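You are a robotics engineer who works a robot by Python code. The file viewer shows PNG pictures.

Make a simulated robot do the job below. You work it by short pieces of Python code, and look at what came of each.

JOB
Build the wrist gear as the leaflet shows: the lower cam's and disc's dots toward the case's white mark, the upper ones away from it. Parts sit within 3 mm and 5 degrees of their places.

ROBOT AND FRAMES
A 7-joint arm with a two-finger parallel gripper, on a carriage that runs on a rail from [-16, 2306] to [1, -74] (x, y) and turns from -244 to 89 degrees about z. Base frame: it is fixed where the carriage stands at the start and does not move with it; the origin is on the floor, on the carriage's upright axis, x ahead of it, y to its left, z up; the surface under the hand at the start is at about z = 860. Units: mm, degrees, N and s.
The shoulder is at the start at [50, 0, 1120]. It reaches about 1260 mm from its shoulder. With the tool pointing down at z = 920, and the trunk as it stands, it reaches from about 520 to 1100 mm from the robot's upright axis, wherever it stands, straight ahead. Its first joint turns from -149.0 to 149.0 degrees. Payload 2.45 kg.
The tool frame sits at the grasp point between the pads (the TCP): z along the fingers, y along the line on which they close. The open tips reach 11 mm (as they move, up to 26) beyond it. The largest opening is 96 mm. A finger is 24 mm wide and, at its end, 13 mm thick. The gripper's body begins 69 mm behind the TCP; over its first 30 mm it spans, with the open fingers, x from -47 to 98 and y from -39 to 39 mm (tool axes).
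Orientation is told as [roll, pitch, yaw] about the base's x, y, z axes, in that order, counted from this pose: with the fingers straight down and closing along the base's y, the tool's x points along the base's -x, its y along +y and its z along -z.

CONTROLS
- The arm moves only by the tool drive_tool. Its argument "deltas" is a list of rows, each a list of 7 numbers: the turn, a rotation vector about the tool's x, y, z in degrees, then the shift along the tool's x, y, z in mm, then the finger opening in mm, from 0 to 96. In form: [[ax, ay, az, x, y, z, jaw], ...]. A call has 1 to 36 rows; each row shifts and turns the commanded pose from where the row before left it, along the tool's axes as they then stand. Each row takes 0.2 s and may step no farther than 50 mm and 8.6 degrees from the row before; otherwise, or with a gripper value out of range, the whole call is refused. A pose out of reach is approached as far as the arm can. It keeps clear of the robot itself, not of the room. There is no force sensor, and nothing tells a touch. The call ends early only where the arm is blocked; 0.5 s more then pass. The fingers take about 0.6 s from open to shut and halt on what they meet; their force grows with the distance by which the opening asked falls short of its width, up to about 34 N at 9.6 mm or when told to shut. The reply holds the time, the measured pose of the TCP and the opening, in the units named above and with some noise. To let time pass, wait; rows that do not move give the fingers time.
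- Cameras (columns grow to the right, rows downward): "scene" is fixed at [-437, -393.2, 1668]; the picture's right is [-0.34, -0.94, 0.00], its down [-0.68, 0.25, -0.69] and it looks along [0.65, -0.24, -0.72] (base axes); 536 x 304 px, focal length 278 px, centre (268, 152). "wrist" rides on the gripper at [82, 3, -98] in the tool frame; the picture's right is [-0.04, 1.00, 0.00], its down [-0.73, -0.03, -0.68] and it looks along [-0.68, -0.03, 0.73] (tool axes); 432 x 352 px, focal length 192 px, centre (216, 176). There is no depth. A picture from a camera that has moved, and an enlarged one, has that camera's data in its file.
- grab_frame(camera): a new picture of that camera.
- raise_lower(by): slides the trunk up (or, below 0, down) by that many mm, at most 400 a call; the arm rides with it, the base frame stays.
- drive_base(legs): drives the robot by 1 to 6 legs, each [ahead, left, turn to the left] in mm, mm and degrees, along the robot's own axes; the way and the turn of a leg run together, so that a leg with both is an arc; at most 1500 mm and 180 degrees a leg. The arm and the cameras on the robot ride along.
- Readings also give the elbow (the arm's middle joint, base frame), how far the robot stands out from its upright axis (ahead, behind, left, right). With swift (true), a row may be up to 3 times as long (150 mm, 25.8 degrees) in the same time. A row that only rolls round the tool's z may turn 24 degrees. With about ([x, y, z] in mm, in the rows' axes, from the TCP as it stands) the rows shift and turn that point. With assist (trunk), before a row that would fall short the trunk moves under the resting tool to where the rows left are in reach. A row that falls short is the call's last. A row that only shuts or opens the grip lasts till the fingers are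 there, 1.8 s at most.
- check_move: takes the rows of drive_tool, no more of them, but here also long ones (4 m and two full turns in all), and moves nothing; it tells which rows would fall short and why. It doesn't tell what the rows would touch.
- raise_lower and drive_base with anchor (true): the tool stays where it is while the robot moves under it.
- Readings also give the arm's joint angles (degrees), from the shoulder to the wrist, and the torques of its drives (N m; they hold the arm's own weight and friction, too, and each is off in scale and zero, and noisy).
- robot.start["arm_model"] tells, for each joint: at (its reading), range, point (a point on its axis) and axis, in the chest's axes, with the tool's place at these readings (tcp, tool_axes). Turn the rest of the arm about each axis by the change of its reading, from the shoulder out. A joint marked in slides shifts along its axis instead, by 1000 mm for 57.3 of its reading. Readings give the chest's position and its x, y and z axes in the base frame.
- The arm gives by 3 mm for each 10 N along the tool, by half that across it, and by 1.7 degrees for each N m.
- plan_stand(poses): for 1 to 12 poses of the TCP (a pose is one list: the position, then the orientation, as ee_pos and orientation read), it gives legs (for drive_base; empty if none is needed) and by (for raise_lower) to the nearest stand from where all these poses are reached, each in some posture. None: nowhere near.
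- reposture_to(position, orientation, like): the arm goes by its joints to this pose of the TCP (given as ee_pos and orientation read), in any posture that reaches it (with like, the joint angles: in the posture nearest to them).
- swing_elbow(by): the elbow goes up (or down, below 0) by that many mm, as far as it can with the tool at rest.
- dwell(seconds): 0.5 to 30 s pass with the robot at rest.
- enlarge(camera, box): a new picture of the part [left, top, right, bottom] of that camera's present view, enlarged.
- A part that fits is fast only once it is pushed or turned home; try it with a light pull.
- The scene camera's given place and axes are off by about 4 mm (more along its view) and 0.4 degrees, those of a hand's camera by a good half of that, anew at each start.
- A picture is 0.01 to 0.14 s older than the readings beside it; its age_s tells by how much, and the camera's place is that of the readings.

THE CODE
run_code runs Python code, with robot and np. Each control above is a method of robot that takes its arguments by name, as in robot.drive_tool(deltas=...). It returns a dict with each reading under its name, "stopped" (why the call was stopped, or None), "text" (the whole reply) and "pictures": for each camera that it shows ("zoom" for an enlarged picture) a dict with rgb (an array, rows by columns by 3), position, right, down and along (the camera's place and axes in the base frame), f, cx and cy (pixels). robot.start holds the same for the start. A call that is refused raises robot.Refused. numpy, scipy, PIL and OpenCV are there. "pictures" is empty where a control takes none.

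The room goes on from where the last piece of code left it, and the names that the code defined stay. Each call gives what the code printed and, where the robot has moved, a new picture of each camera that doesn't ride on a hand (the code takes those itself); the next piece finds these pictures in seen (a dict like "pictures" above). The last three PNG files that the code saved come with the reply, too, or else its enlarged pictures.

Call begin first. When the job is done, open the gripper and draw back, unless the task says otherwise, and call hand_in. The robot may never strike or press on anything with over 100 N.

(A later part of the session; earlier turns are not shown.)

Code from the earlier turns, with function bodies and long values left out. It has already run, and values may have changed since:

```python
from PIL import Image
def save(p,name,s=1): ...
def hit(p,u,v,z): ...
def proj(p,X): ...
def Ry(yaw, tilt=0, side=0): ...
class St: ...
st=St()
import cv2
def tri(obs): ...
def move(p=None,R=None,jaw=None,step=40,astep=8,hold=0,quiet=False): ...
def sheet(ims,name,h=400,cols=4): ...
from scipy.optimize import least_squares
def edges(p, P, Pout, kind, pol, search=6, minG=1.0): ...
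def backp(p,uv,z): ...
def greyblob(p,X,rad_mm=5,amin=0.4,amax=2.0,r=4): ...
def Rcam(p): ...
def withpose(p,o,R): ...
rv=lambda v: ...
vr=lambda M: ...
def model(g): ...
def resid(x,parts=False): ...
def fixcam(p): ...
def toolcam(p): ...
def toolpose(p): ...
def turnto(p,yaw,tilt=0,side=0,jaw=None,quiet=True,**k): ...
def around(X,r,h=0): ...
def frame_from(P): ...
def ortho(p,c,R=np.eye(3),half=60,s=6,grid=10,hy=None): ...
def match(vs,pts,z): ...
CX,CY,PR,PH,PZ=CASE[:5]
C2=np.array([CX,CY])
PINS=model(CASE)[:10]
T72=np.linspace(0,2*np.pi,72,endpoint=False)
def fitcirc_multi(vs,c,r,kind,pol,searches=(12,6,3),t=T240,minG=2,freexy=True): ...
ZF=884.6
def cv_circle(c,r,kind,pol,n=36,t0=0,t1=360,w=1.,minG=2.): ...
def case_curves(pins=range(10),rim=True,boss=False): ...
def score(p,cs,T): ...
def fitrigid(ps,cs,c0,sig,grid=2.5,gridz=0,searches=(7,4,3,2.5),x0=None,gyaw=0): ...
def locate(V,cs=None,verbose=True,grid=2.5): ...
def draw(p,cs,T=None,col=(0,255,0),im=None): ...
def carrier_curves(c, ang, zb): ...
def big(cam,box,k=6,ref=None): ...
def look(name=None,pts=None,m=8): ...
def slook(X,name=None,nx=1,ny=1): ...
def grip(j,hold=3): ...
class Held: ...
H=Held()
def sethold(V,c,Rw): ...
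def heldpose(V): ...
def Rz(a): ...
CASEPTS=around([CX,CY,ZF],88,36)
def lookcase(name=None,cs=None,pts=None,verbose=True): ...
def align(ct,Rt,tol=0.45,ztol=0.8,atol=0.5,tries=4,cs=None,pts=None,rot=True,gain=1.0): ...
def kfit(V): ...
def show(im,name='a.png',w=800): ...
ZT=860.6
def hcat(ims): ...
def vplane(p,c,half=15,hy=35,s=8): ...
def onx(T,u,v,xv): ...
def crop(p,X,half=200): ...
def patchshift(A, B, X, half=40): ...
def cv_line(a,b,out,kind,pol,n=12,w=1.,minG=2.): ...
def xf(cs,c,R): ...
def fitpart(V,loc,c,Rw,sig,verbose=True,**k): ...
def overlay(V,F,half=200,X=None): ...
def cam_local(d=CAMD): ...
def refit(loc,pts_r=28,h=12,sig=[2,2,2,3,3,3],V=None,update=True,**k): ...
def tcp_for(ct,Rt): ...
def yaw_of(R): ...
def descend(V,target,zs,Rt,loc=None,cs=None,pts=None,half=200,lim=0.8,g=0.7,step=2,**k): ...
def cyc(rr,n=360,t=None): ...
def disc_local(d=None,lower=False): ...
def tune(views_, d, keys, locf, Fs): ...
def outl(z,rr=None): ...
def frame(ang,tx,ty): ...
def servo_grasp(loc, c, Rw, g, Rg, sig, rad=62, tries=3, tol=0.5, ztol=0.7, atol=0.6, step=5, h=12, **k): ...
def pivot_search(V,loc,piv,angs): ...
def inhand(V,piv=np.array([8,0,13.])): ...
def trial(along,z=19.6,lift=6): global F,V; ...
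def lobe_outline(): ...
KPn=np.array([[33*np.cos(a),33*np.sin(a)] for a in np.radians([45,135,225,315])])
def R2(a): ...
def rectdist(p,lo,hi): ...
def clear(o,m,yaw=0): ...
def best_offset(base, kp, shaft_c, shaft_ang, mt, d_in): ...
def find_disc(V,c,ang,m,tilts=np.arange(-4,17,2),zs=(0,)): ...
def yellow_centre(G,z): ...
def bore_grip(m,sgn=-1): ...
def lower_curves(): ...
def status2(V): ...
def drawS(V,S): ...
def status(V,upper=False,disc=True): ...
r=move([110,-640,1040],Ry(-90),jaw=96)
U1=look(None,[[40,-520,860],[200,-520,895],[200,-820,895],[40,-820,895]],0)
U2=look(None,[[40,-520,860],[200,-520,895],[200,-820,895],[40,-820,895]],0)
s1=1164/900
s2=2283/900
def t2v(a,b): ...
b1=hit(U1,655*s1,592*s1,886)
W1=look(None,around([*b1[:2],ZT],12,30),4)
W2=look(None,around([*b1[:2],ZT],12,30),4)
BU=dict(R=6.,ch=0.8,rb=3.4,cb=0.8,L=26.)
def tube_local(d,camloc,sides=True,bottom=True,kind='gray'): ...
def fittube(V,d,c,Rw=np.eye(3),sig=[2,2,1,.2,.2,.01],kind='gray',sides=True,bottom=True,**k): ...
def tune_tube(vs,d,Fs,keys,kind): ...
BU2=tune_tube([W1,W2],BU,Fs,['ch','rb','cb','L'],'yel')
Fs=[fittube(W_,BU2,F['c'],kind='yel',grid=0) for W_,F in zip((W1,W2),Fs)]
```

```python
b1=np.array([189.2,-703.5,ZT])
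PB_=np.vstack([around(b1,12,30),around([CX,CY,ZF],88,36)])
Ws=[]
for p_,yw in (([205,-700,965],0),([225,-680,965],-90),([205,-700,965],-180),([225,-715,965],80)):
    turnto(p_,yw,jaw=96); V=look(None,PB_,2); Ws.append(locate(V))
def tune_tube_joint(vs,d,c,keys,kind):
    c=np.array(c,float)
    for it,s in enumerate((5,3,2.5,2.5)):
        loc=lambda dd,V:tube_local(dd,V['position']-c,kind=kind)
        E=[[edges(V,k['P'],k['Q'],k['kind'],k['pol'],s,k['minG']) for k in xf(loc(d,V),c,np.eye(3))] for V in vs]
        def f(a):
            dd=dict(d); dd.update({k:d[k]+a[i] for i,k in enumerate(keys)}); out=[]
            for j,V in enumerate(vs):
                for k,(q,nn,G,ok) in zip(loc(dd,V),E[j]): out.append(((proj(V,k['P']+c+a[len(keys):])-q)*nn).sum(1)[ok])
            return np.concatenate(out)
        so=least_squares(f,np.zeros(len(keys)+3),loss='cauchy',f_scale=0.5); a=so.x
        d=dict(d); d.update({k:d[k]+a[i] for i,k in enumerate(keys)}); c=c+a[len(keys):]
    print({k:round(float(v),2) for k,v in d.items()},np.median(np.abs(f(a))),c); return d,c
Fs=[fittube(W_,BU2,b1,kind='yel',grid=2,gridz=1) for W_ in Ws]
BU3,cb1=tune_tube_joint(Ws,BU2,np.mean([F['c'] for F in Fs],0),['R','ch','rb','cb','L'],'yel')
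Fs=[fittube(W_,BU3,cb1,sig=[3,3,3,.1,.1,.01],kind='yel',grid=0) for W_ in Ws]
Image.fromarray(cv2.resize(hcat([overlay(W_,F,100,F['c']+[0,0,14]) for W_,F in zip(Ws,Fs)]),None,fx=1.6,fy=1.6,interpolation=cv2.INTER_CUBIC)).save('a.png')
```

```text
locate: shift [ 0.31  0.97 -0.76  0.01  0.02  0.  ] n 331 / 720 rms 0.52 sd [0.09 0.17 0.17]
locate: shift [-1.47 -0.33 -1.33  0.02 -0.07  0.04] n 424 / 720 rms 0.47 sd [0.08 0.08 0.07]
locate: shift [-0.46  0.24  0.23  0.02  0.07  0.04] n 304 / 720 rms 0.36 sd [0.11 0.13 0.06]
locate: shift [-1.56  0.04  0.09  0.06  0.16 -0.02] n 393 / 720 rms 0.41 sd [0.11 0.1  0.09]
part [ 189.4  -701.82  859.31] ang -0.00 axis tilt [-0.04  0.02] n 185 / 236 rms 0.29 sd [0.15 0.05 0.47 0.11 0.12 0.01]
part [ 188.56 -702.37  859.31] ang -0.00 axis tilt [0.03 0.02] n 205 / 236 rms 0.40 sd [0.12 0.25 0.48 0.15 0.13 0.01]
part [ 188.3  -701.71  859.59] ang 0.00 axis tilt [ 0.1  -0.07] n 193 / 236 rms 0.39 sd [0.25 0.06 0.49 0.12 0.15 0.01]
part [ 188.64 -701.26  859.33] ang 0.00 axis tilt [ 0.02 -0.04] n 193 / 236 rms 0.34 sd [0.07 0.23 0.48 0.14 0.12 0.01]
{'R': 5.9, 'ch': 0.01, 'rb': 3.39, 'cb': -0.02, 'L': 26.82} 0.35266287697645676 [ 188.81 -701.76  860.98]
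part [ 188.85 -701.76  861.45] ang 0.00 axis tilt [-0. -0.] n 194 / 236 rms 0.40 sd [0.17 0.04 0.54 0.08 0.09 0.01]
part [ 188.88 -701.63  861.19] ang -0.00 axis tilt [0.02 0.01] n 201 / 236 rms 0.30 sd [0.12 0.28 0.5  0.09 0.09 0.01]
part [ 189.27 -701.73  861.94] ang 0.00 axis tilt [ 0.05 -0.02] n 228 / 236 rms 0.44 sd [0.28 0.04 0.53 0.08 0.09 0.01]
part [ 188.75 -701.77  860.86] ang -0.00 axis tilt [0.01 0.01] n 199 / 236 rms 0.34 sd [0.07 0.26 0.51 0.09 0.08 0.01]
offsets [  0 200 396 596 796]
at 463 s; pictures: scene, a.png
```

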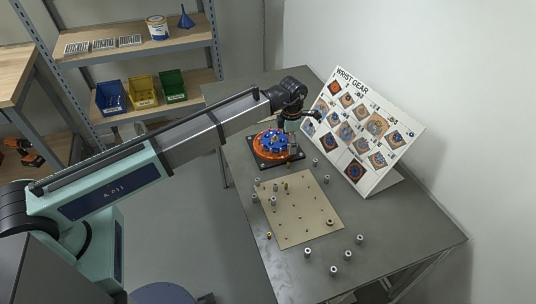

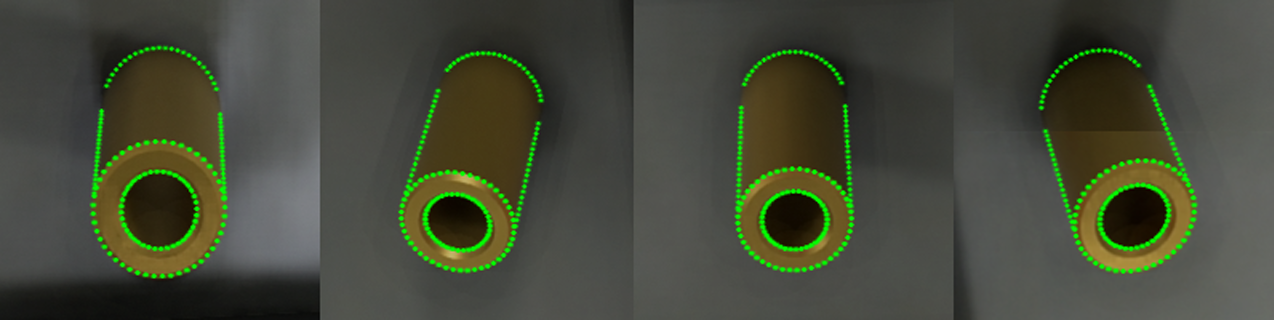

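```python
BUSH=dict(R=5.9,L=28.,top=[(5.9,27.2),(3.39,27.2)],zb=0.4,kind='yel',dia=12)
def tube_local(d,camloc,sides=True,bottom=True):
    R_=d['R']; kind=d['kind']
    cs=[cv_circle([0,0,z],r,'gray',0,48,minG=1.2) for r,z in d['top']]
    a0=np.degrees(np.arctan2(camloc[1],camloc[0])); D=np.hypot(*camloc[:2]); half=np.degrees(np.arccos(min(1,R_/D)))
    pol=-1 if kind=='yel' else 0; mg=1.5 if kind=='yel' else 0.6
    if bottom: cs.append(cv_circle([0,0,d['zb']],R_,kind,pol,24,a0-half*.8,a0+half*.8,minG=mg))
    if sides:
        for s in (-1,1):
            u=np.array([np.cos(np.radians(a0+s*half)),np.sin(np.radians(a0+s*half)),0]); cs.append(cv_line(R_*u+[0,0,1],R_*u+[0,0,d['L']-1],u,kind,pol,20,minG=mg))
    return cs
def fittube(V,d,c,Rw=np.eye(3),sig=[2,2,.7,.2,.2,.01],sides=True,bottom=True,**k):
    k.setdefault('searches',(4,3,2.5))
    return fitpart(V,tube_local(d,Rw.T@(V['position']-c),sides,bottom),c,Rw,sig,**k)
def tubeim(V,F,d,half=130): return overlay(V,F,half,F['c']+F['Rw']@[0,0,d['L']*.55])
def pick_tube(c,d,yaw,over=10,jaw=None,zsafe=985):
    c=np.array(c,float); jaw=d['dia']+14 if jaw is None else jaw; zg=d['L']-over+26; z0=c[2]; ims=[]
    if st.p[2]<zsafe-1: move([st.p[0],st.p[1],zsafe],quiet=True)
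    turnto([c[0],c[1],zsafe],yaw,jaw=jaw)
    move([c[0],c[1],z0+zg+over+10],step=15,quiet=True)
    for k,dz in enumerate((over+8,0,0,0)):
        V=look(None,around(c,d['R']+6,d['L']+2),3)
        F=fittube(V,d,np.r_[c[:2],z0],grid=5 if k==0 else 2,gridz=1,verbose=False); c=F['c']; tp,tR=toolpose(V); e=c+[0,0,zg]-tp
        print(' pick: part',c,'n',F['n'],'/',F['N'],'tcp off',-e)
        if k==0: ims.append(tubeim(V,F,d))
        if F['n']<0.45*F['N']: show(hcat([tubeim(V,F,d)])); raise RuntimeError('poor fit')
        if k>0 and np.hypot(*e[:2])<0.9 and abs(e[2])<1.0 or k==3: break
        move(st.p+e,step=5,quiet=True,hold=1)
    sethold(V,c,np.eye(3)); H.t[1]=0.
    grip(d['dia']+4,3); r=grip(max(0,d['dia']-8),3)
    if abs(r['opening']-d['dia'])>1.5: raise RuntimeError('odd opening')
    move(st.p+[0,0,14],step=5,quiet=True); move([st.p[0],st.p[1],zsafe+15],step=30,quiet=True)
    V=look(None,around(st.p+st.R@H.t,d['R']+6,d['L']+2),3); F=retube(V,d,True); ims.append(tubeim(V,F,d))
    return ims
def retube(V,d,update=False,bottom=True,sig=None):
    c,Rw=heldpose(V); F=fittube(V,d,c,Rw,[1,1,.5,2,2,.01] if sig is None else sig,grid=1.5,verbose=False,bottom=bottom)
    print(' in hand: change',F['a'][:5],'n',F['n'],'/',F['N'])
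    if update: sethold(V,F['c'],F['Rw'])
    return F
def hover_tube(xy,ztop,yaw,d,cs=None):
    zs=ztop+H.t[2]+45
    move([st.p[0],st.p[1],max(zs,st.p[2])],quiet=True)
    R_=Ry(yaw); p_=np.r_[xy,ztop+40]-R_@H.t
    turnto([p_[0],p_[1],max(zs,st.p[2])],yaw,step=30)
    move([p_[0],p_[1],p_[2]-28],step=12,quiet=True)
    V=align([*xy,ztop+10],None,tries=1,tol=0.7,ztol=1.5,cs=cs,atol=0.8)
    F=retube(V,d)
    c,_=heldpose(V); move(st.p+[xy[0]-c[0],xy[1]-c[1],ztop+2.5-c[2]],step=4,quiet=True)
    V=align([*xy,ztop+2.5],None,tries=4,tol=0.55,ztol=1.2,cs=cs,atol=0.8)
    return V
def kpins(V):
    F=fitrigid(V,carrier_curves([CX,CY],45.16,ZF+0.5),[CX,CY,ZF+37.3],[2,2,.3,.2,.2,3],grid=1.5,gyaw=3); print('carrier',F['a'],F['n'])
    return C2+KPn@R2(0.16+F['a'][5]).T+F['a'][:2]
KPW=C2+KPn@R2(0.16).T+[0.23,-0.12]
ims=pick_tube([188.8,-702.5,ZT],BUSH,-90)
V=hover_tube(KPW[2],923.2,-135,BUSH)
ims.append(crop(V,[*KPW[2],930],200))
show(hcat(ims),w=1000); slook([*KPW[2],925],'b.png');
```

```text
pick: part [ 189.52 -701.88  862.02] n 150 / 160 tcp off [ 2.88 -1.92 17.5 ]
 pick: part [ 189.55 -701.73  861.16] n 138 / 160 tcp off [ 0.14  0.02 -0.54]
held at [ 0.   -0.28 43.46] tilt [] axis [-0.  0. -1.]
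jaw 16 -> 15.7 [189.8, -702.4, 904.4] None
jaw 4 -> 11.8 [189.8, -702.4, 904.4] None
 in hand: change [-0.11 -0.21 -0.23 -0.04 -0.18] n 134 / 160
held at [-0.2  -0.11 43.69] tilt [] axis [ 0.  0. -1.]
 align err [ 3.14 -1.76 -0.12] ang [-0.32 -0.34 -0.  ] | fit n 396 rms 0.41 shift [-0.01 -0.61  0.76] tq [-0.56, 25.31, 3.87]
 align err [-1.07 -0.33  0.59] ang [-0.31 -0.33 -0.  ] | fit n 404 rms 0.40 shift [ 0.56  0.4  -0.85] tq [-0.96, 26.07, 4.13]
 in hand: change [ 0.13  0.2   0.27 -0.03 -0.2 ] n 103 / 160
 align err [ 0.03 -0.91 -0.53] ang [-0.31 -0.33 -0.  ] | fit n 397 rms 0.46 shift [ 0.67 -0.03  0.17] tq [-0.02, 25.68, 3.08]
 align err [ 0.38  0.03 -0.58] ang [-0.32 -0.33 -0.  ] | fit n 402 rms 0.43 shift [ 0.12 -0.69  1.43] tq [-0.4, 26.13, 2.93]
offsets [  0 260 520 920]
at 485 s; pictures: scene, a.png, b.png
```

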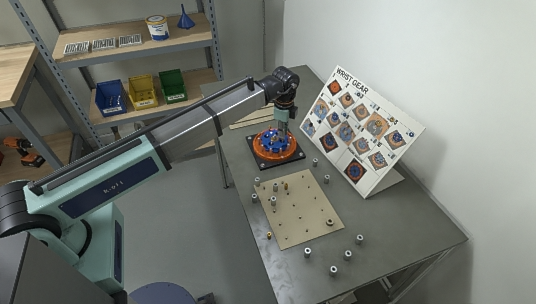

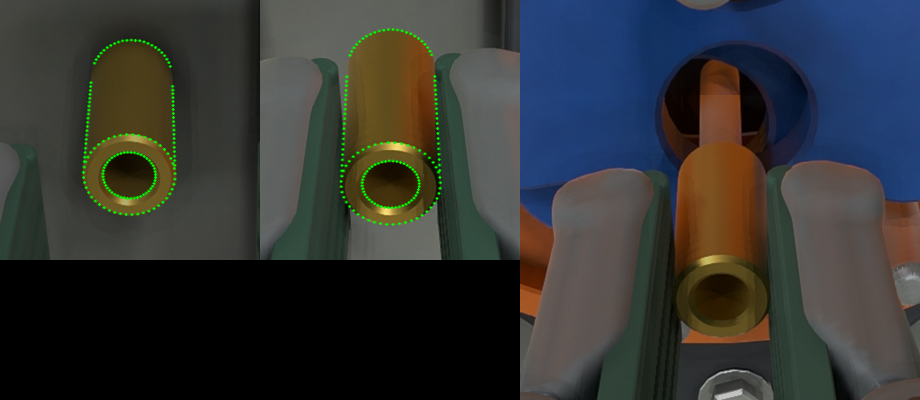

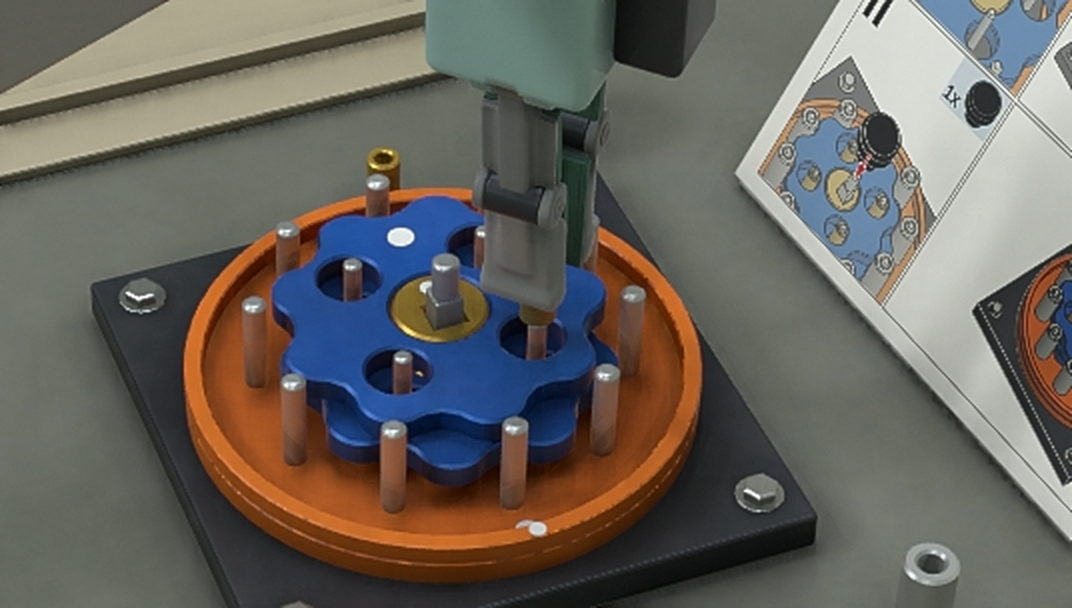

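```python
def topshift(V,d):
    c,Rw=heldpose(V); cs=xf([cv_circle([0,0,z],r,'gray',0,48,minG=1.2) for r,z in d['top']],c,Rw); ct=c+Rw@[0,0,d['L']]
    F=fitrigid(V,cs,ct,[2,2,.05,.05,.05,.01],grid=3,searches=(4,3,2.5)); return F['a'][:2],F['n']/F['N']
def insert_tube(V,xy,zs,d,cs=None,g=0.6):
    ims=[]; s0,_=topshift(V,d); lag=0
    for zt in zs:
        c,_=heldpose(V); move(st.p+[g*(xy[0]-c[0]),g*(xy[1]-c[1]),zt-c[2]],step=2,quiet=True)
        V=lookcase(None,cs,None,False); c,_=heldpose(V); s,q=topshift(V,d); s=s-s0
        print(' insert z',zt,'err',c-[*xy,zt],'top shift',s,'q %.2f'%q,'fit',V['fit']['n'],'tq',V['tq'][:3],'op',V['op']); ims.append(crop(V,c+[0,0,d['L']*.7],150))
        if np.hypot(*s)>0.9 or c[2]-zt>2.2 or q<0.4: show(hcat(ims)); raise RuntimeError('check the insertion')
    return V,ims
def release_tube(xy,d,zseat,cs=None,up=30):
    grip(d['dia']+6,4)
    move(st.p+[0,0,up],step=8,quiet=True)
    V=lookcase(None,cs,None,False)
    csT=xf([cv_circle([0,0,z],r,'gray',0,48,minG=1.2) for r,z in d['top']],np.r_[xy,zseat],np.eye(3))
    F=fitrigid(V,csT,[*xy,zseat+d['L']],[.4,.4,3,.05,.05,.01],grid=0.5,gridz=4,searches=(4,3,2.5)); print(' seated: off',F['a'][:3],'n',F['n'],'/',F['N'])
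    F['cs']=csT; return V,overlay(V,F,150)
V,ims=insert_tube(V,KPW[2],[919.5,910.5,901,896.4],BUSH)
V,im=release_tube(KPW[2],BUSH,892.9); show(hcat(ims+[im]),w=1400)
KPW=kpins(V)
```

```text
insert z 919.5 err [ 0.09  0.53 -0.07] top shift [-0.02  0.01] q 0.66 fit 400 tq [-0.85, 25.73, 1.79] op 11.8
 insert z 910.5 err [0.16 0.44 0.01] top shift [-0.03 -0.03] q 0.78 fit 382 tq [-1.17, 25.59, 2.66] op 11.8
 insert z 901 err [ 0.13  0.2  -0.27] top shift [-0.01 -0.02] q 0.72 fit 360 tq [-0.23, 26.05, 1.44] op 11.8
 insert z 896.4 err [0.   0.19 0.03] top shift [-0.64  0.13] q 0.52 fit 347 tq [-0.58, 26.02, 1.16] op 11.8
jaw 18 -> 18.0 [283.0, -714.4, 939.6] None
 seated: off [0.23 0.58 1.  ] n 52 / 96
offsets [   0  300  600  900 1200 1500]
carrier [ 0.27 -0.17 -0.02  0.05 -0.04 -0.01] 93
at 494 s; pictures: scene, a.png
```

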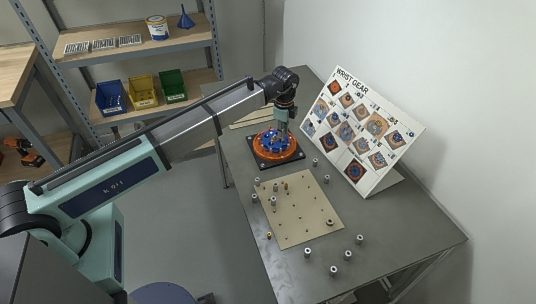

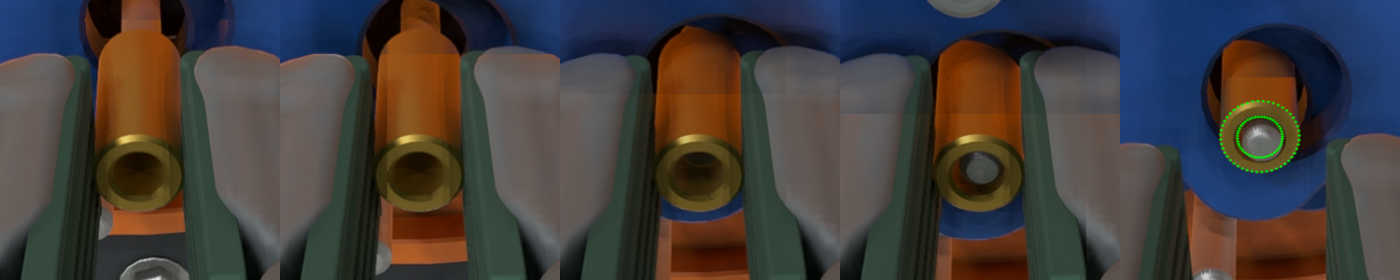

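```python
def do_bush(c,yaw,k,pyaw):
    global KPW,V
    ims=pick_tube(c,BUSH,yaw)
    V=hover_tube(KPW[k],923.2,pyaw,BUSH); ims.append(crop(V,[*KPW[k],935],150))
    V,i2=insert_tube(V,KPW[k],[919.5,910.5,901,H.t[2]-26+913.9-2*(H.t[2]-26)],BUSH)
    V,im=release_tube(KPW[k],BUSH,892.9); KPW=kpins(V)
    return ims+[i2[-1],im]
ims=do_bush([411,-708.5,ZT],0,3,-45); show(hcat(ims),w=1400)
```

```text
pick: part [ 410.86 -710.07  860.78] n 129 / 160 tcp off [ 2.8  -1.33 17.44]
 pick: part [ 412.36 -709.96  860.38] n 123 / 160 tcp off [-1.09  0.03  0.55]
 pick: part [ 411.89 -711.13  860.62] n 118 / 160 tcp off [0.22 0.72 0.57]
held at [ 0.38 -0.54 44.57] tilt [] axis [-0. -0. -1.]
jaw 16 -> 16.0 [410.7, -708.9, 905.2] None
jaw 4 -> 12.1 [410.7, -708.9, 905.2] None
 in hand: change [-0.12  0.    0.04  0.17  0.24] n 117 / 160
held at [ 0.49  0.   44.53] tilt [] axis [-0.01 -0.01 -1.  ]
 align err [ 3.42 -2.95  0.03] ang [ 0.3  -0.25 -0.  ] | fit n 367 rms 0.42 shift [ 1.32 -0.16  0.62] tq [-0.6, 25.95, 3.32]
 align err [ 0.01  0.73 -0.1 ] ang [ 0.31 -0.24 -0.  ] | fit n 390 rms 0.43 shift [0.11 0.5  0.51] tq [-0.42, 26.0, 3.35]
 in hand: change [-0.22  0.11  0.3  -0.05  0.19] n 116 / 160
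 align err [-0.    0.61  0.15] ang [ 0.31 -0.26 -0.  ] | fit n 390 rms 0.44 shift [-0.14 -1.89 -0.42] tq [0.01, 26.54, 3.13]
 align err [-0.34 -0.37  0.09] ang [ 0.3  -0.26 -0.  ] | fit n 385 rms 0.44 shift [0.72 0.27 0.37] tq [-0.02, 26.02, 3.4]
 insert z 919.5 err [-0.39 -0.08 -0.48] top shift [-0.02  0.01] q 0.44 fit 384 tq [-0.94, 27.11, 3.32] op 12.1
 insert z 910.5 err [-0.26 -0.39  0.39] top shift [-0.09  0.01] q 0.50 fit 372 tq [-0.03, 26.16, 3.04] op 12.1
 insert z 901 err [ 0.15  0.23 -0.42] top shift [-0.41 -0.12] q 0.57 fit 354 tq [-0.37, 26.21, 2.43] op 12.1
 insert z 895.3679280719737 err [-0.23  0.07  0.83] top shift [-0.11  0.03] q 0.48 fit 336 tq [-0.81, 25.58, 1.9] op 12.1
jaw 18 -> 17.9 [328.6, -714.8, 940.7] None
 seated: off [-0.65  0.25  0.31] n 52 / 96
carrier [ 0.15 -0.15 -0.06  0.05 -0.   -0.02] 104
offsets [   0  260  520  820 1120 1420]
at 526 s; pictures: scene, a.png
```

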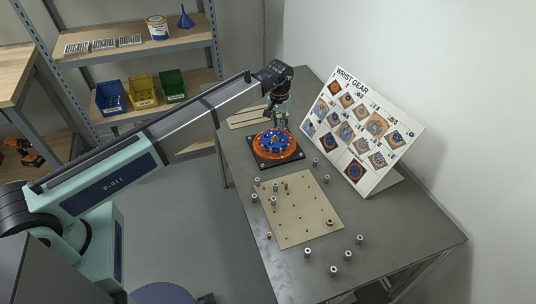

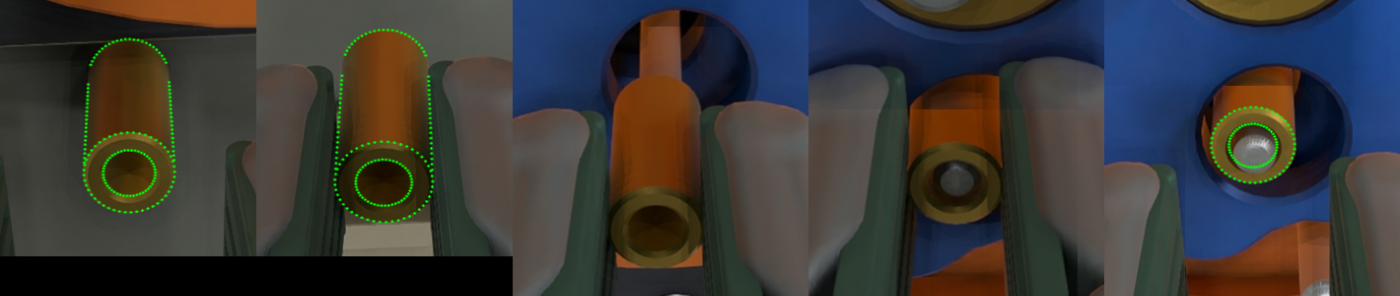

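```python
move([st.p[0],st.p[1],1000],quiet=True)
zz=[]
for p_,yw in (([97,-645,960],-90),([110,-653,960],-180),([85,-653,955],0)):
    turnto(p_,yw,jaw=40); V=look(None,around([97,-653,864],14,32),3)
    F=fittube(V,BUSH,[97,-653,865.],sig=[3,3,4,.1,.1,.01],grid=3,gridz=4); zz.append(F['c'])
print(np.mean(zz,0)); show(tubeim(V,F,BUSH))
```

```text
part [  97.05 -655.37  866.79] ang -0.00 axis tilt [0.02 0.03] n 141 / 160 rms 0.51 sd [0.05 0.28 0.55 0.09 0.09 0.01]
part [  98.94 -654.54  866.4 ] ang -0.00 axis tilt [0.01 0.01] n 149 / 160 rms 0.46 sd [0.29 0.04 0.54 0.09 0.09 0.01]
part [  98.31 -655.59  866.94] ang 0.00 axis tilt [-0. -0.] n 129 / 160 rms 0.42 sd [0.28 0.04 0.53 0.09 0.09 0.01]
[  98.1  -655.17  866.71]
at 539 s; pictures: scene, a.png
```

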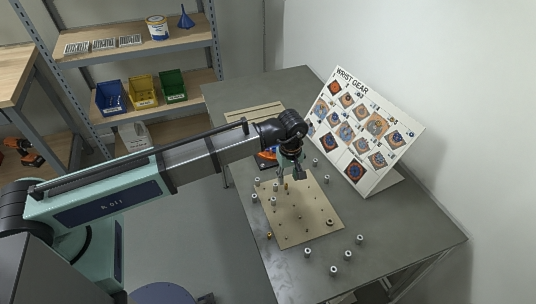

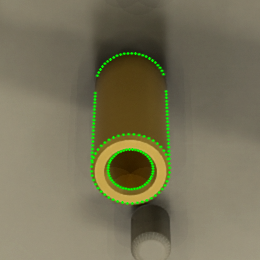

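```python
ZB=ZT+6
st.p=st.p+[2,-1.5,0]
ims=do_bush([98,-655,ZB],-90,1,-45)
ims+=do_bush([-59,-533,ZT],-90,0,-135)
sheet(ims,'a.png',h=260,cols=5)
```

```text
pick: part [  96.76 -654.3   867.31] n 133 / 160 tcp off [ 2.87 -1.   16.34]
 pick: part [  97.51 -655.42  867.38] n 139 / 160 tcp off [-1.29  0.47  1.25]
 pick: part [  97.19 -654.03  867.16] n 128 / 160 tcp off [-0.04 -0.17 -0.38]
held at [ 0.27  0.06 43.62] tilt [] axis [-0. -0. -1.]
jaw 16 -> 15.6 [98.1, -655.1, 909.6] None
jaw 4 -> 11.9 [98.1, -655.1, 909.6] None
 in hand: change [-0.34 -0.1   0.13 -0.08  0.6 ] n 131 / 160
held at [ 0.17 -0.34 43.49] tilt [] axis [-0.    0.01 -1.  ]
 align err [1.16 0.01 0.31] ang [-0.73 -0.01 -0.  ] | fit n 432 rms 0.38 shift [-0.66  0.15 -0.38] tq [-0.63, 24.67, 4.14]
 align err [-0.14 -0.57  0.29] ang [-0.73  0.   -0.  ] | fit n 424 rms 0.39 shift [ 0.12 -0.76  0.43] tq [-0.89, 23.45, 2.94]
 in hand: change [-0.21  0.2   0.32  0.09  0.08] n 118 / 160
 align err [ 0.84 -1.05  0.34] ang [-0.73 -0.01 -0.  ] | fit n 425 rms 0.38 shift [0.07 0.8  1.1 ] tq [-0.27, 24.01, 3.89]
 align err [-0.7   0.59  0.29] ang [-0.73 -0.01 -0.  ] | fit n 423 rms 0.39 shift [-1.   -1.02  0.14] tq [-1.06, 23.83, 3.83]
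 align err [0.26 0.24 0.22] ang [-0.73  0.01 -0.  ] | fit n 430 rms 0.41 shift [ 0.2  -0.27  0.09] tq [-0.97, 24.45, 3.4]
 insert z 919.5 err [ 0.27  0.19 -0.55] top shift [-0.03  0.  ] q 0.71 fit 433 tq [-0.13, 24.31, 3.82] op 11.9
 insert z 910.5 err [0.17 0.3  0.5 ] top shift [0.03 0.04] q 0.62 fit 436 tq [-0.28, 24.03, 1.74] op 11.9
 insert z 901 err [-0.1  -0.38 -0.8 ] top shift [-0.01 -0.02] q 0.79 fit 418 tq [0.07, 24.2, 2.18] op 11.9
 insert z 896.4068898199987 err [0.   0.24 0.46] top shift [-0.04 -0.04] q 0.72 fit 412 tq [-1.46, 23.85, 1.01] op 11.9
jaw 18 -> 18.0 [282.1, -668.0, 939.5] None
 seated: off [-0.26  0.51  0.41] n 47 / 96
carrier [ 0.01  0.02  0.04  0.06 -0.   -0.07] 55
 pick: part [ -54.28 -535.24  860.89] n 152 / 160 tcp off [-1.47  2.59 16.38]
 pick: part [ -54.36 -536.04  861.4 ] n 142 / 160 tcp off [-1.17  0.83 -0.84]
 pick: part [ -55.34 -536.33  861.73] n 140 / 160 tcp off [0.69 0.45 0.55]
held at [-0.34 -0.87 44.54] tilt [] axis [-0.  0. -1.]
jaw 16 -> 16.0 [-53.9, -535.4, 904.5] None
jaw 4 -> 12.0 [-53.9, -535.4, 904.5] None
 in hand: change [-0.22 -0.06  0.12 -0.08  0.03] n 126 / 160
held at [-0.41 -0.22 44.42] tilt [] axis [-0.  0. -1.]
 align err [ 1.17 -0.83  0.7 ] ang [ 0.21  0.09 -0.  ] | fit n 396 rms 0.38 shift [ 0.49  0.65 -0.79] tq [-0.27, 24.49, 3.8]
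 align err [-0.57 -0.16  0.59] ang [ 0.21  0.09 -0.  ] | fit n 401 rms 0.38 shift [ 0.73 -0.93  0.62] tq [0.15, 25.21, 3.21]
 in hand: change [ 0.11  0.19  0.28  0.04 -0.03] n 105 / 160
 align err [ 0.76  0.43 -0.8 ] ang [ 0.2   0.09 -0.  ] | fit n 391 rms 0.39 shift [0.02 0.15 0.12] tq [-0.86, 25.03, 3.55]
 align err [-0.19  0.81  0.17] ang [ 0.21  0.09 -0.  ] | fit n 401 rms 0.40 shift [ 0.56 -0.52 -0.05] tq [-0.44, 25.38, 3.78]
 align err [ 0.44 -0.49  0.11] ang [ 0.2   0.09 -0.  ] | fit n 405 rms 0.37 shift [-0.05  1.26 -0.99] tq [-0.52, 25.52, 3.76]
 align err [ 0.42 -0.48  0.13] ang [ 0.19  0.09 -0.  ] | fit n 403 rms 0.38 shift [-0.05  1.22 -0.99] tq [-0.25, 24.7, 2.42]
 align err [-0.53 -0.15  0.1 ] ang [ 0.2   0.09 -0.  ] | fit n 403 rms 0.39 shift [0.09 0.42 1.04] tq [0.04, 24.48, 3.24]
 insert z 919.5 err [-0.46  0.44 -0.63] top shift [-0.21 -0.07] q 0.69 fit 411 tq [0.76, 25.06, 2.12] op 11.6
 insert z 910.5 err [0.34 0.14 0.5 ] top shift [-1.07 -0.27] q 0.45 fit 409 tq [-0.84, 24.8, 2.95] op 11.6
offsets [  0 300 600]
Traceback (most recent call last):
  File "code87", line 5, in <module>
    ims+=do_bush([-59,-533,ZT],-90,0,-135)
         ~~~~~~~^^^^^^^^^^^^^^^^^^^^^^^^^^
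  File "code85", line 6, in do_bush
    V,i2=insert_tube(V,KPW[k],[919.5,910.5,901,H.t[2]-26+913.9-2*(H.t[2]-26)],BUSH)
         ~~~~~~~~~~~^^^^^^^^^^^^^^^^^^^^^^^^^^^^^^^^^^^^^^^^^^^^^^^^^^^^^^^^^^^^^^^
  File "code84", line 11, in insert_tube
    if np.hypot(*s)>0.9 or c[2]-zt>2.2 or q<0.4: show(hcat(ims)); raise RuntimeError('check the insertion')
                                                                  ^^^^^^^^^^^^^^^^^^^^^^^^^^^^^^^^^^^^^^^^^
RuntimeError: check the insertion
at 597 s; pictures: scene, a.png
```

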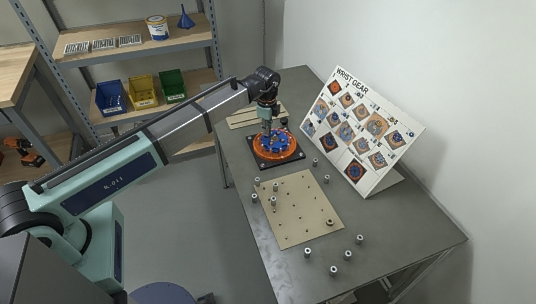

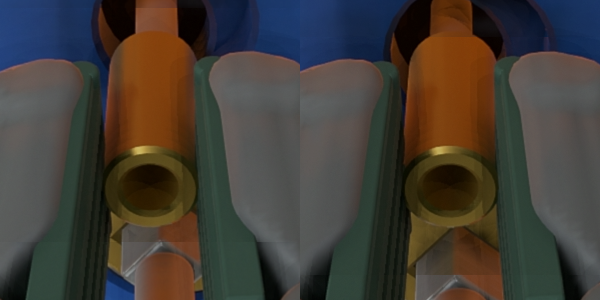

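```python
def topmatch(A,B,d):
    X=H.t+H.R@[0,0,d['L']]; half=int(d['R']*5.2); out=[]
    for V_,m in ((A,0),(B,25)):
        u,v=proj(toolcam(V_),X); g=V_['rgb'].astype(np.float32).mean(2); out.append(cv2.getRectSubPix(g,(int(2*(half*1.3+m)),2*(half+m)),(u,v)))
    r=cv2.matchTemplate(out[1],out[0],cv2.TM_CCOEFF_NORMED); _,mx,_,loc=cv2.minMaxLoc(r); return (np.array(loc)-25)/8.5,mx
def insert_tube(V,xy,zs,d,cs=None,g=0.6):
    ims=[]
    for zt in zs:
        c,_=heldpose(V); move(st.p+[g*(xy[0]-c[0]),g*(xy[1]-c[1]),zt-c[2]],step=2,quiet=True); Vp=V
        V=lookcase(None,cs,None,False); c,_=heldpose(V); s,q=topmatch(Vp,V,d)
        print(' insert z %.1f'%zt,'err',c-[*xy,zt],'top shift',s,'q %.2f'%q,'fit',V['fit']['n'],'tq',V['tq'][:3],'op',V['op']); ims.append(crop(V,c+[0,0,d['L']*.7],150 if d['R']<7 else 190))
        if np.hypot(*s)>0.9 or c[2]-zt>2.2 or q<0.4: show(hcat(ims)); st.V=V; raise RuntimeError('check the insertion')
    return V,ims
V=lookcase()
V,i2=insert_tube(V,KPW[0],[905,900,895.5],BUSH)
V,im=release_tube(KPW[0],BUSH,892.9)
turnto([CX,CY-10,995],-90,jaw=96)
V=lookcase(); S=status2(V); show(V,'a.png',800); show(hcat(i2+[im]),'b.png',1000); VS1=V
```

```text
locate: shift [ 0.12 -0.57 -1.02 -0.11  0.03  0.04] n 406 / 720 rms 0.41 sd [0.09 0.09 0.07]
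 insert z 905.0 err [ 0.35  0.03 -0.05] top shift [0. 0.] q 0.99 fit 404 tq [-0.25, 25.29, 2.31] op 11.6
 insert z 900.0 err [ 0.23 -0.3  -0.47] top shift [0. 0.] q 0.96 fit 403 tq [-0.21, 25.4, 1.44] op 11.6
 insert z 895.5 err [ 0.11 -0.22  0.98] top shift [0. 0.] q 0.51 fit 396 tq [1.73, 24.9, 3.04] op 11.6
jaw 18 -> 18.1 [328.7, -668.9, 939.7] None
 seated: off [0.62 0.02 1.23] n 54 / 96
locate: shift [-0.08 -0.06 -0.7   0.03  0.03  0.02] n 599 / 720 rms 0.37 sd [0.1  0.09 0.05]
carrier [ 0.21 -0.08 -0.05  0.11  0.06 -0.04] 107
cam [-0.04 -0.29  0.07 -0.07 -0.    1.11] 175
disc [ 0.02  0.07  0.24 -0.01 -0.03 -0.23] 852
lower disc [-0.45 -0.36  0.03 -0.01  0.02 -0.45] 175 / 264
offsets [   0  300  600  900 1200]
at 607 s; pictures: scene, a.png, b.png
```

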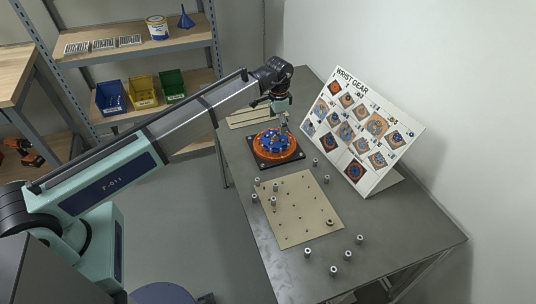

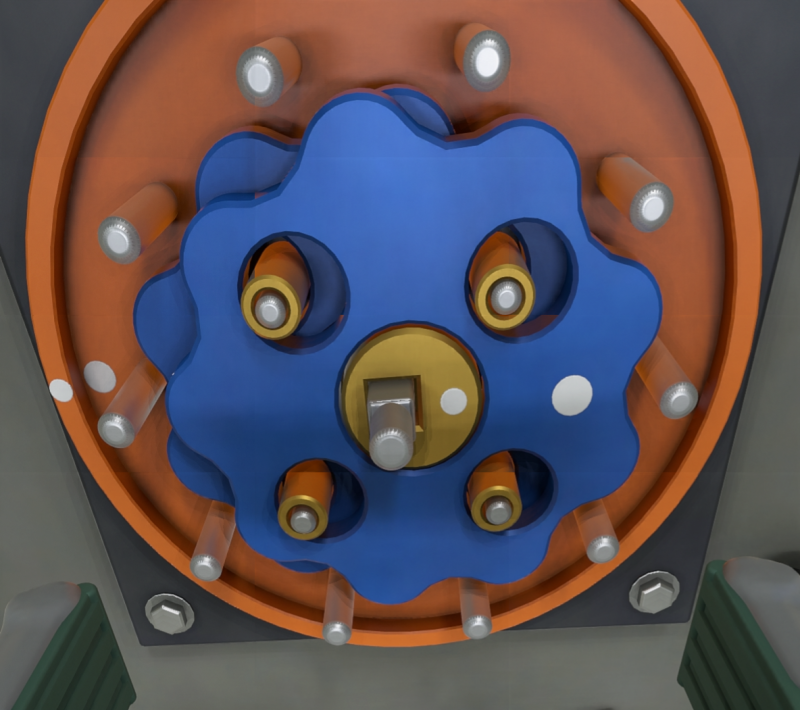

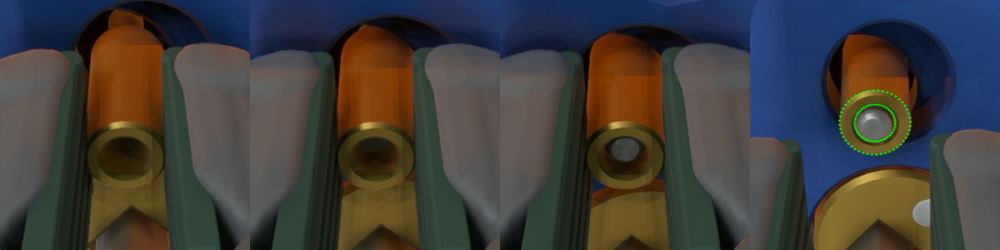

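```python
r5=np.array([163.8,-803,ZT])
PB_=np.vstack([around(r5,14,36),around([CX,CY,ZF],88,36)])
Wr=[]
for p_,yw in (([205,-745,975],-90),([215,-765,975],-150),([175,-775,975],20)):
    turnto(p_,yw,jaw=96); V=look(None,PB_,2); Wr.append(locate(V))
Image.fromarray(cv2.resize(hcat([crop(W_,r5+[0,0,18],120) for W_ in Wr]),None,fx=1.8,fy=1.8,interpolation=cv2.INTER_CUBIC)).save('a.png')
for r_,z_ in ((9,891.6),(8,892.6),(5.5,892.6),(4.5,891.6)):
    print(r_,fitcirc_multi(Wr,[*r5[:2],z_],r_,'gray',0,(5,3,2.5),T72,minG=1.5))
```

```text
locate: shift [-0.52  0.35  0.74  0.03 -0.02  0.02] n 292 / 720 rms 0.41 sd [0.11 0.14 0.13]
locate: shift [-0.14 -0.8   0.06  0.01 -0.08  0.08] n 263 / 720 rms 0.33 sd [0.15 0.14 0.1 ]
locate: shift [-0.19  1.34 -0.82  0.15 -0.03  0.05] n 331 / 720 rms 0.47 sd [0.15 0.21 0.22]
offsets [  0 218 458 686]
9 (array([ 164.01, -800.71,  893.55,    8.97]), 178, 185)
8 (array([ 163.29, -802.87,  891.87,    8.14]), 98, 121)
5.5 (array([ 163.24, -802.85,  891.91,    5.4 ]), 105, 122)
4.5 (array([ 163.09, -803.36,  890.04,    4.47]), 90, 109)
at 617 s; pictures: scene, a.png
```

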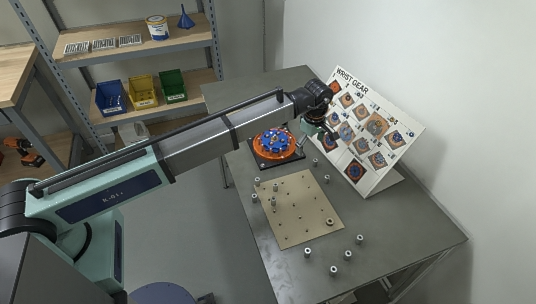

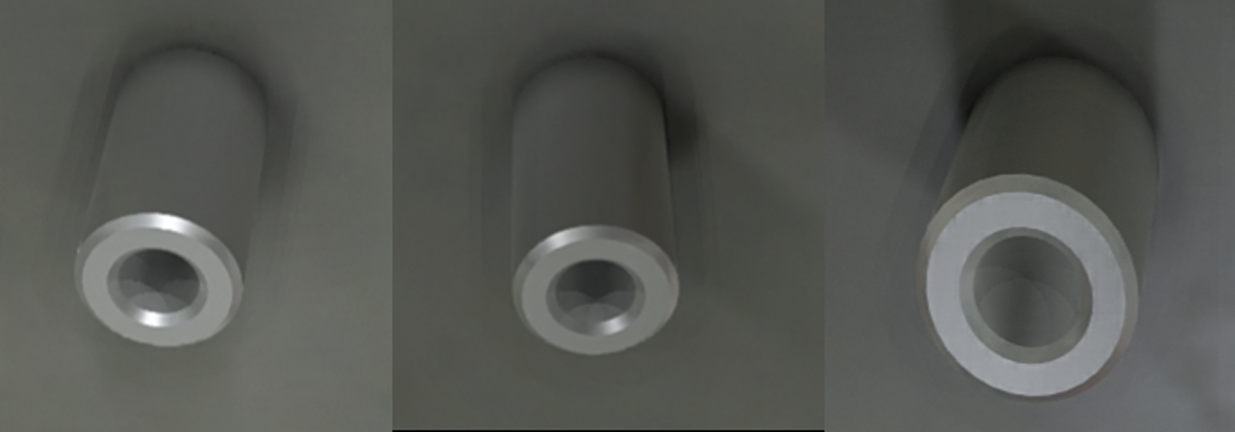

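```python
def rolltop(c,L,R_=9,ch=1,rb=4.4,cb=1): return [cv_circle([c[0],c[1],c[2]+L-ch],R_,'gray',0,48,minG=1.2),cv_circle([c[0],c[1],c[2]+L],R_-ch,'gray',0,48,minG=1.2),cv_circle([c[0],c[1],c[2]+L],rb+cb,'gray',0,48,minG=1.2),cv_circle([c[0],c[1],c[2]+L-cb],rb,'gray',0,48,minG=1.2)]
F=fitrigid(Wr,rolltop([164,-801,ZT],34),[164,-801,ZT+34],[3,3,3,.01,.01,.01],grid=1.5,gridz=2,searches=(3,2.5,2)); print(F['c'],F['n'],F['N'])
cc=F['c'].copy()
for r_,dz in ((9,-1),(8,0),(5.4,0),(4.4,-1)):
    print(r_,fitcirc_multi(Wr,cc+[0,0,dz],r_,'gray',0,(2,2),T72,minG=1.5))
ROLL=dict(R=9.,L=34.,top=[(9,33),(8,34),(5.4,34),(4.4,33)],zb=1.0,kind='gray',dia=18)
Fs=[fittube(W_,ROLL,np.r_[cc[:2],ZT],sig=[3,3,3,.1,.1,.01],grid=0) for W_ in Wr]
Image.fromarray(cv2.resize(hcat([tubeim(W_,F,ROLL,120) for W_,F in zip(Wr,Fs)]),None,fx=1.8,fy=1.8,interpolation=cv2.INTER_CUBIC)).save('a.png')
```

```text
[ 164.02 -800.72  894.64] 524 576
9 (array([ 164.01, -800.71,  893.55,    8.98]), 188, 192)
8 (array([ 164.01, -800.72,  894.71,    8.01]), 200, 204)
5.4 (array([ 163.99, -800.72,  894.72,    5.34]), 204, 206)
4.4 (array([ 164.02, -800.67,  893.6 ,    4.38]), 191, 195)
part [ 163.86 -801.09  860.07] ang -0.00 axis tilt [0.02 0.02] n 223 / 256 rms 0.36 sd [0.12 0.32 0.43 0.09 0.09 0.01]
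part [ 163.65 -800.88  860.22] ang -0.00 axis tilt [0.03 0.01] n 226 / 256 rms 0.40 sd [0.29 0.18 0.43 0.09 0.09 0.01]
part [ 164.27 -800.77  860.08] ang 0.00 axis tilt [-0.03  0.01] n 215 / 256 rms 0.23 sd [0.12 0.05 0.34 0.08 0.08 0.01]
offsets [  0 217 457 697]
at 617 s; pictures: a.png
```

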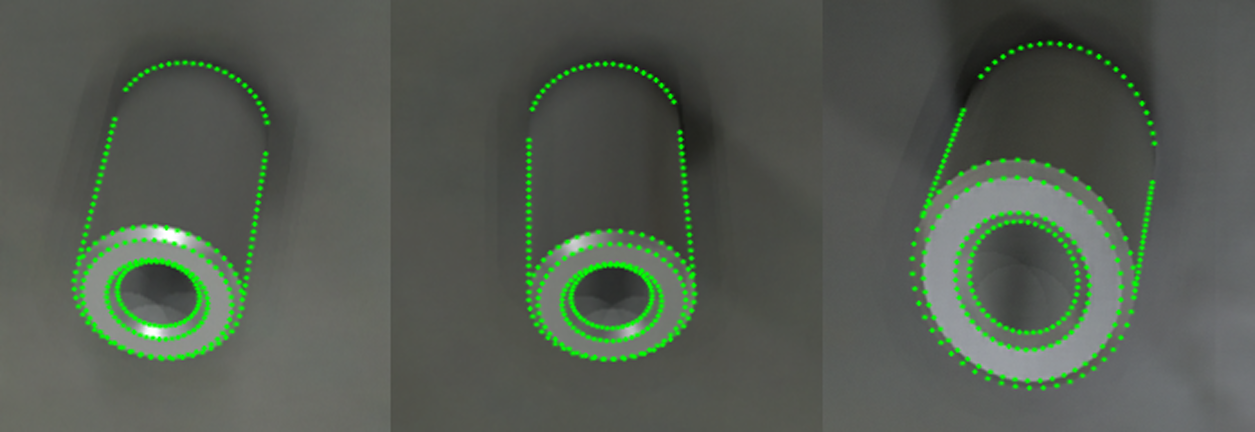

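```python
done=[]
def rcurves():
    cs=case_curves([i for i in range(10) if i not in done])
    return cs
PYAW=[-180,-144,-108,-72,-36,0,36,72,-72,-216]
ims=pick_tube([164,-801,ZT],ROLL,-90,over=9)
V=hover_tube(PINS[0,:2],920.6,PYAW[0]+0.16,ROLL,rcurves())
ims.append(crop(V,[*PINS[0,:2],935],190))
show(hcat(ims),w=1000); slook([*PINS[0,:2],925],'b.png'); show(draw(V,rcurves()),'c.png',700)
```

```text
pick: part [ 165.65 -801.18  860.65] n 223 / 256 tcp off [-0.04  1.08 16.68]
 pick: part [ 164.19 -800.53  860.38] n 221 / 256 tcp off [ 0.16 -1.08 -1.44]
 pick: part [ 164.5  -799.44  860.37] n 223 / 256 tcp off [-0.59  0.24 -0.23]
held at [-0.01  0.46 50.78] tilt [] axis [-0.  0. -1.]
jaw 22 -> 22.7 [164.1, -800.0, 911.3] None
jaw 10 -> 18.2 [164.1, -800.0, 911.3] None
 in hand: change [-0.23 -0.13 -0.17  0.17  0.05] n 199 / 256
held at [-0.14 -0.23 50.94] tilt [] axis [-0.01  0.   -1.  ]
 align err [ 0.58 -0.71 -2.3 ] ang [ 0.11 -0.43 -0.  ] | fit n 326 rms 0.37 shift [-0.18 -1.01 -0.16] tq [-0.21, 25.74, 4.18]
 align err [-0.34 -0.37  0.57] ang [ 0.1  -0.45 -0.  ] | fit n 340 rms 0.36 shift [1.09 0.79 1.14] tq [-0.1, 24.81, 4.5]
 in hand: change [ 0.11  0.03  0.1   0.1  -0.08] n 76 / 256
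 align err [-1.01  1.    0.17] ang [ 0.11 -0.44 -0.  ] | fit n 314 rms 0.38 shift [ 0.45 -0.15 -0.15] tq [-0.22, 24.56, 4.39]
 align err [ 0.52 -0.66 -0.03] ang [ 0.11 -0.45 -0.  ] | fit n 319 rms 0.38 shift [ 0.83 -0.97  0.14] tq [-0.35, 25.69, 3.54]
 align err [ 0.86  0.27 -0.21] ang [ 0.11 -0.46 -0.  ] | fit n 319 rms 0.39 shift [ 0.02 -0.31  0.4 ] tq [-0.85, 24.06, 4.03]
 align err [-0.42 -0.37 -0.4 ] ang [ 0.12 -0.46 -0.  ] | fit n 314 rms 0.39 shift [ 0.2  -1.65  0.89] tq [-0.82, 25.6, 4.06]
 align err [-0.08  0.58  0.44] ang [ 0.11 -0.45 -0.  ] | fit n 320 rms 0.38 shift [ 0.85 -0.62  0.25] tq [-0.24, 24.37, 2.96]
offsets [  0 260 520 900]
at 642 s; pictures: scene, a.png, b.png, c.png
```

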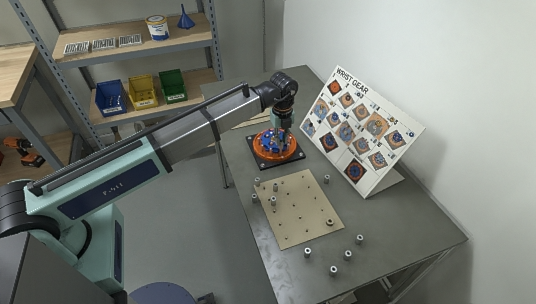

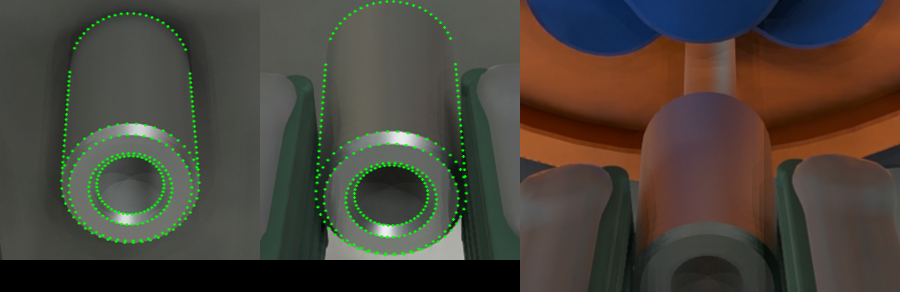

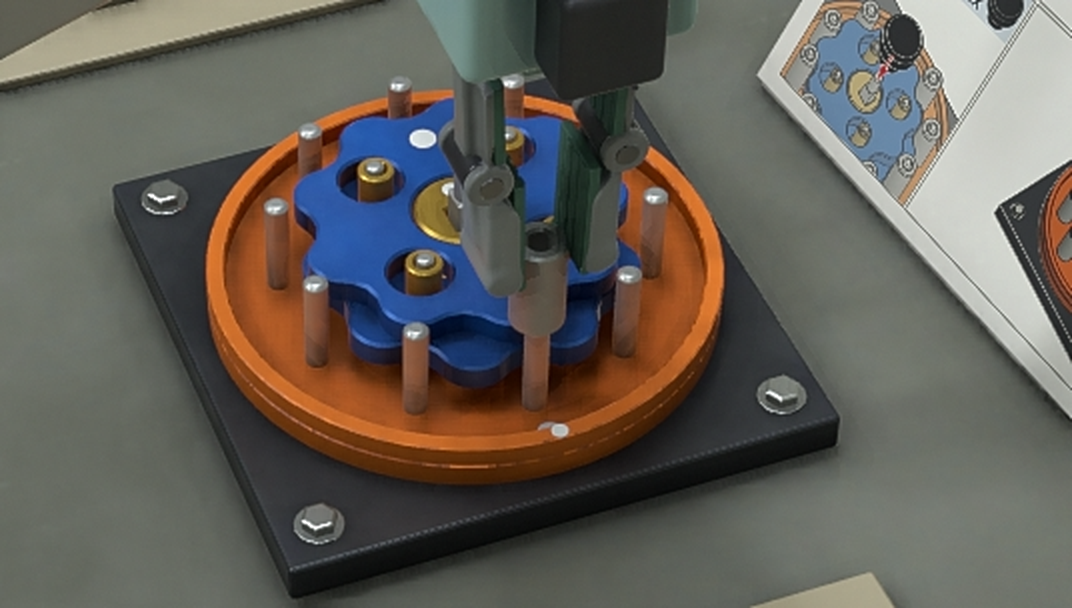

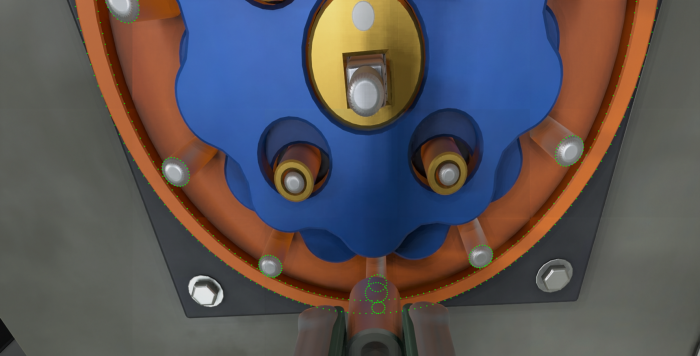

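```python
def lookcase(name=None,cs=None,pts=None,verbose=True):
    if pts is None: pts=np.vstack([CASEPTS,around(st.p-[0,0,18],16,4)])
    V=look(None,pts,0); q=locate(V,cs,verbose)
    if name: save(q,name)
    return q
def release_tube(xy,d,zseat,cs=None,up=30,extra=6):
    grip(d['dia']+extra,4)
    move(st.p+[0,0,up],step=8,quiet=True)
    V=lookcase(None,cs,None,False)
    csT=xf([cv_circle([0,0,z],r,'gray',0,48,minG=1.2) for r,z in d['top']],np.r_[xy,zseat],np.eye(3))
    F=fitrigid(V,csT,[*xy,zseat+d['L']],[.4,.4,3,.05,.05,.01],grid=0.5,gridz=6,searches=(4,3,2.5)); print(' seated: off',F['a'][:3],'n',F['n'],'/',F['N'])
    F['cs']=csT; return V,overlay(V,F,190 if d['R']>7 else 150)
V=lookcase(None,rcurves()); retube(V,ROLL)
zlast=915.2-(H.t[2]-26); print(zlast)
V,i2=insert_tube(V,PINS[0,:2],[916,909,899,zlast],ROLL,rcurves())
V,im=release_tube(PINS[0,:2],ROLL,ZF,rcurves(),extra=5); done.append(0)
show(hcat(i2+[im]),w=1400)
```

```text
locate: shift [-0.85  0.56 -0.26  0.01  0.06  0.02] n 323 / 720 rms 0.39 sd [0.12 0.15 0.05]
 in hand: change [ 0.03  0.05 -0.03  0.07 -0.06] n 176 / 256
890.2552694644766
 insert z 916.0 err [0.06 0.09 0.3 ] top shift [0. 0.] q 0.95 fit 303 tq [-0.79, 24.87, 3.54] op 18.2
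 insert z 909.0 err [ 0.36 -0.12 -0.3 ] top shift [0. 0.] q 0.90 fit 288 tq [-0.84, 24.61, 3.37] op 18.2
 insert z 899.0 err [-0.11  0.08  1.58] top shift [0. 0.] q 0.85 fit 280 tq [-1.4, 23.6, 2.8] op 18.2
 insert z 890.3 err [ 0.42 -0.25 -0.82] top shift [0. 0.] q 0.48 fit 270 tq [-0.33, 25.22, 1.93] op 18.2
jaw 23 -> 23.1 [242.9, -692.7, 940.5] None
 seated: off [ 0.15 -0.26 -0.04] n 145 / 192
offsets [   0  380  760 1140 1520 1900]
at 652 s; pictures: scene, a.png
```

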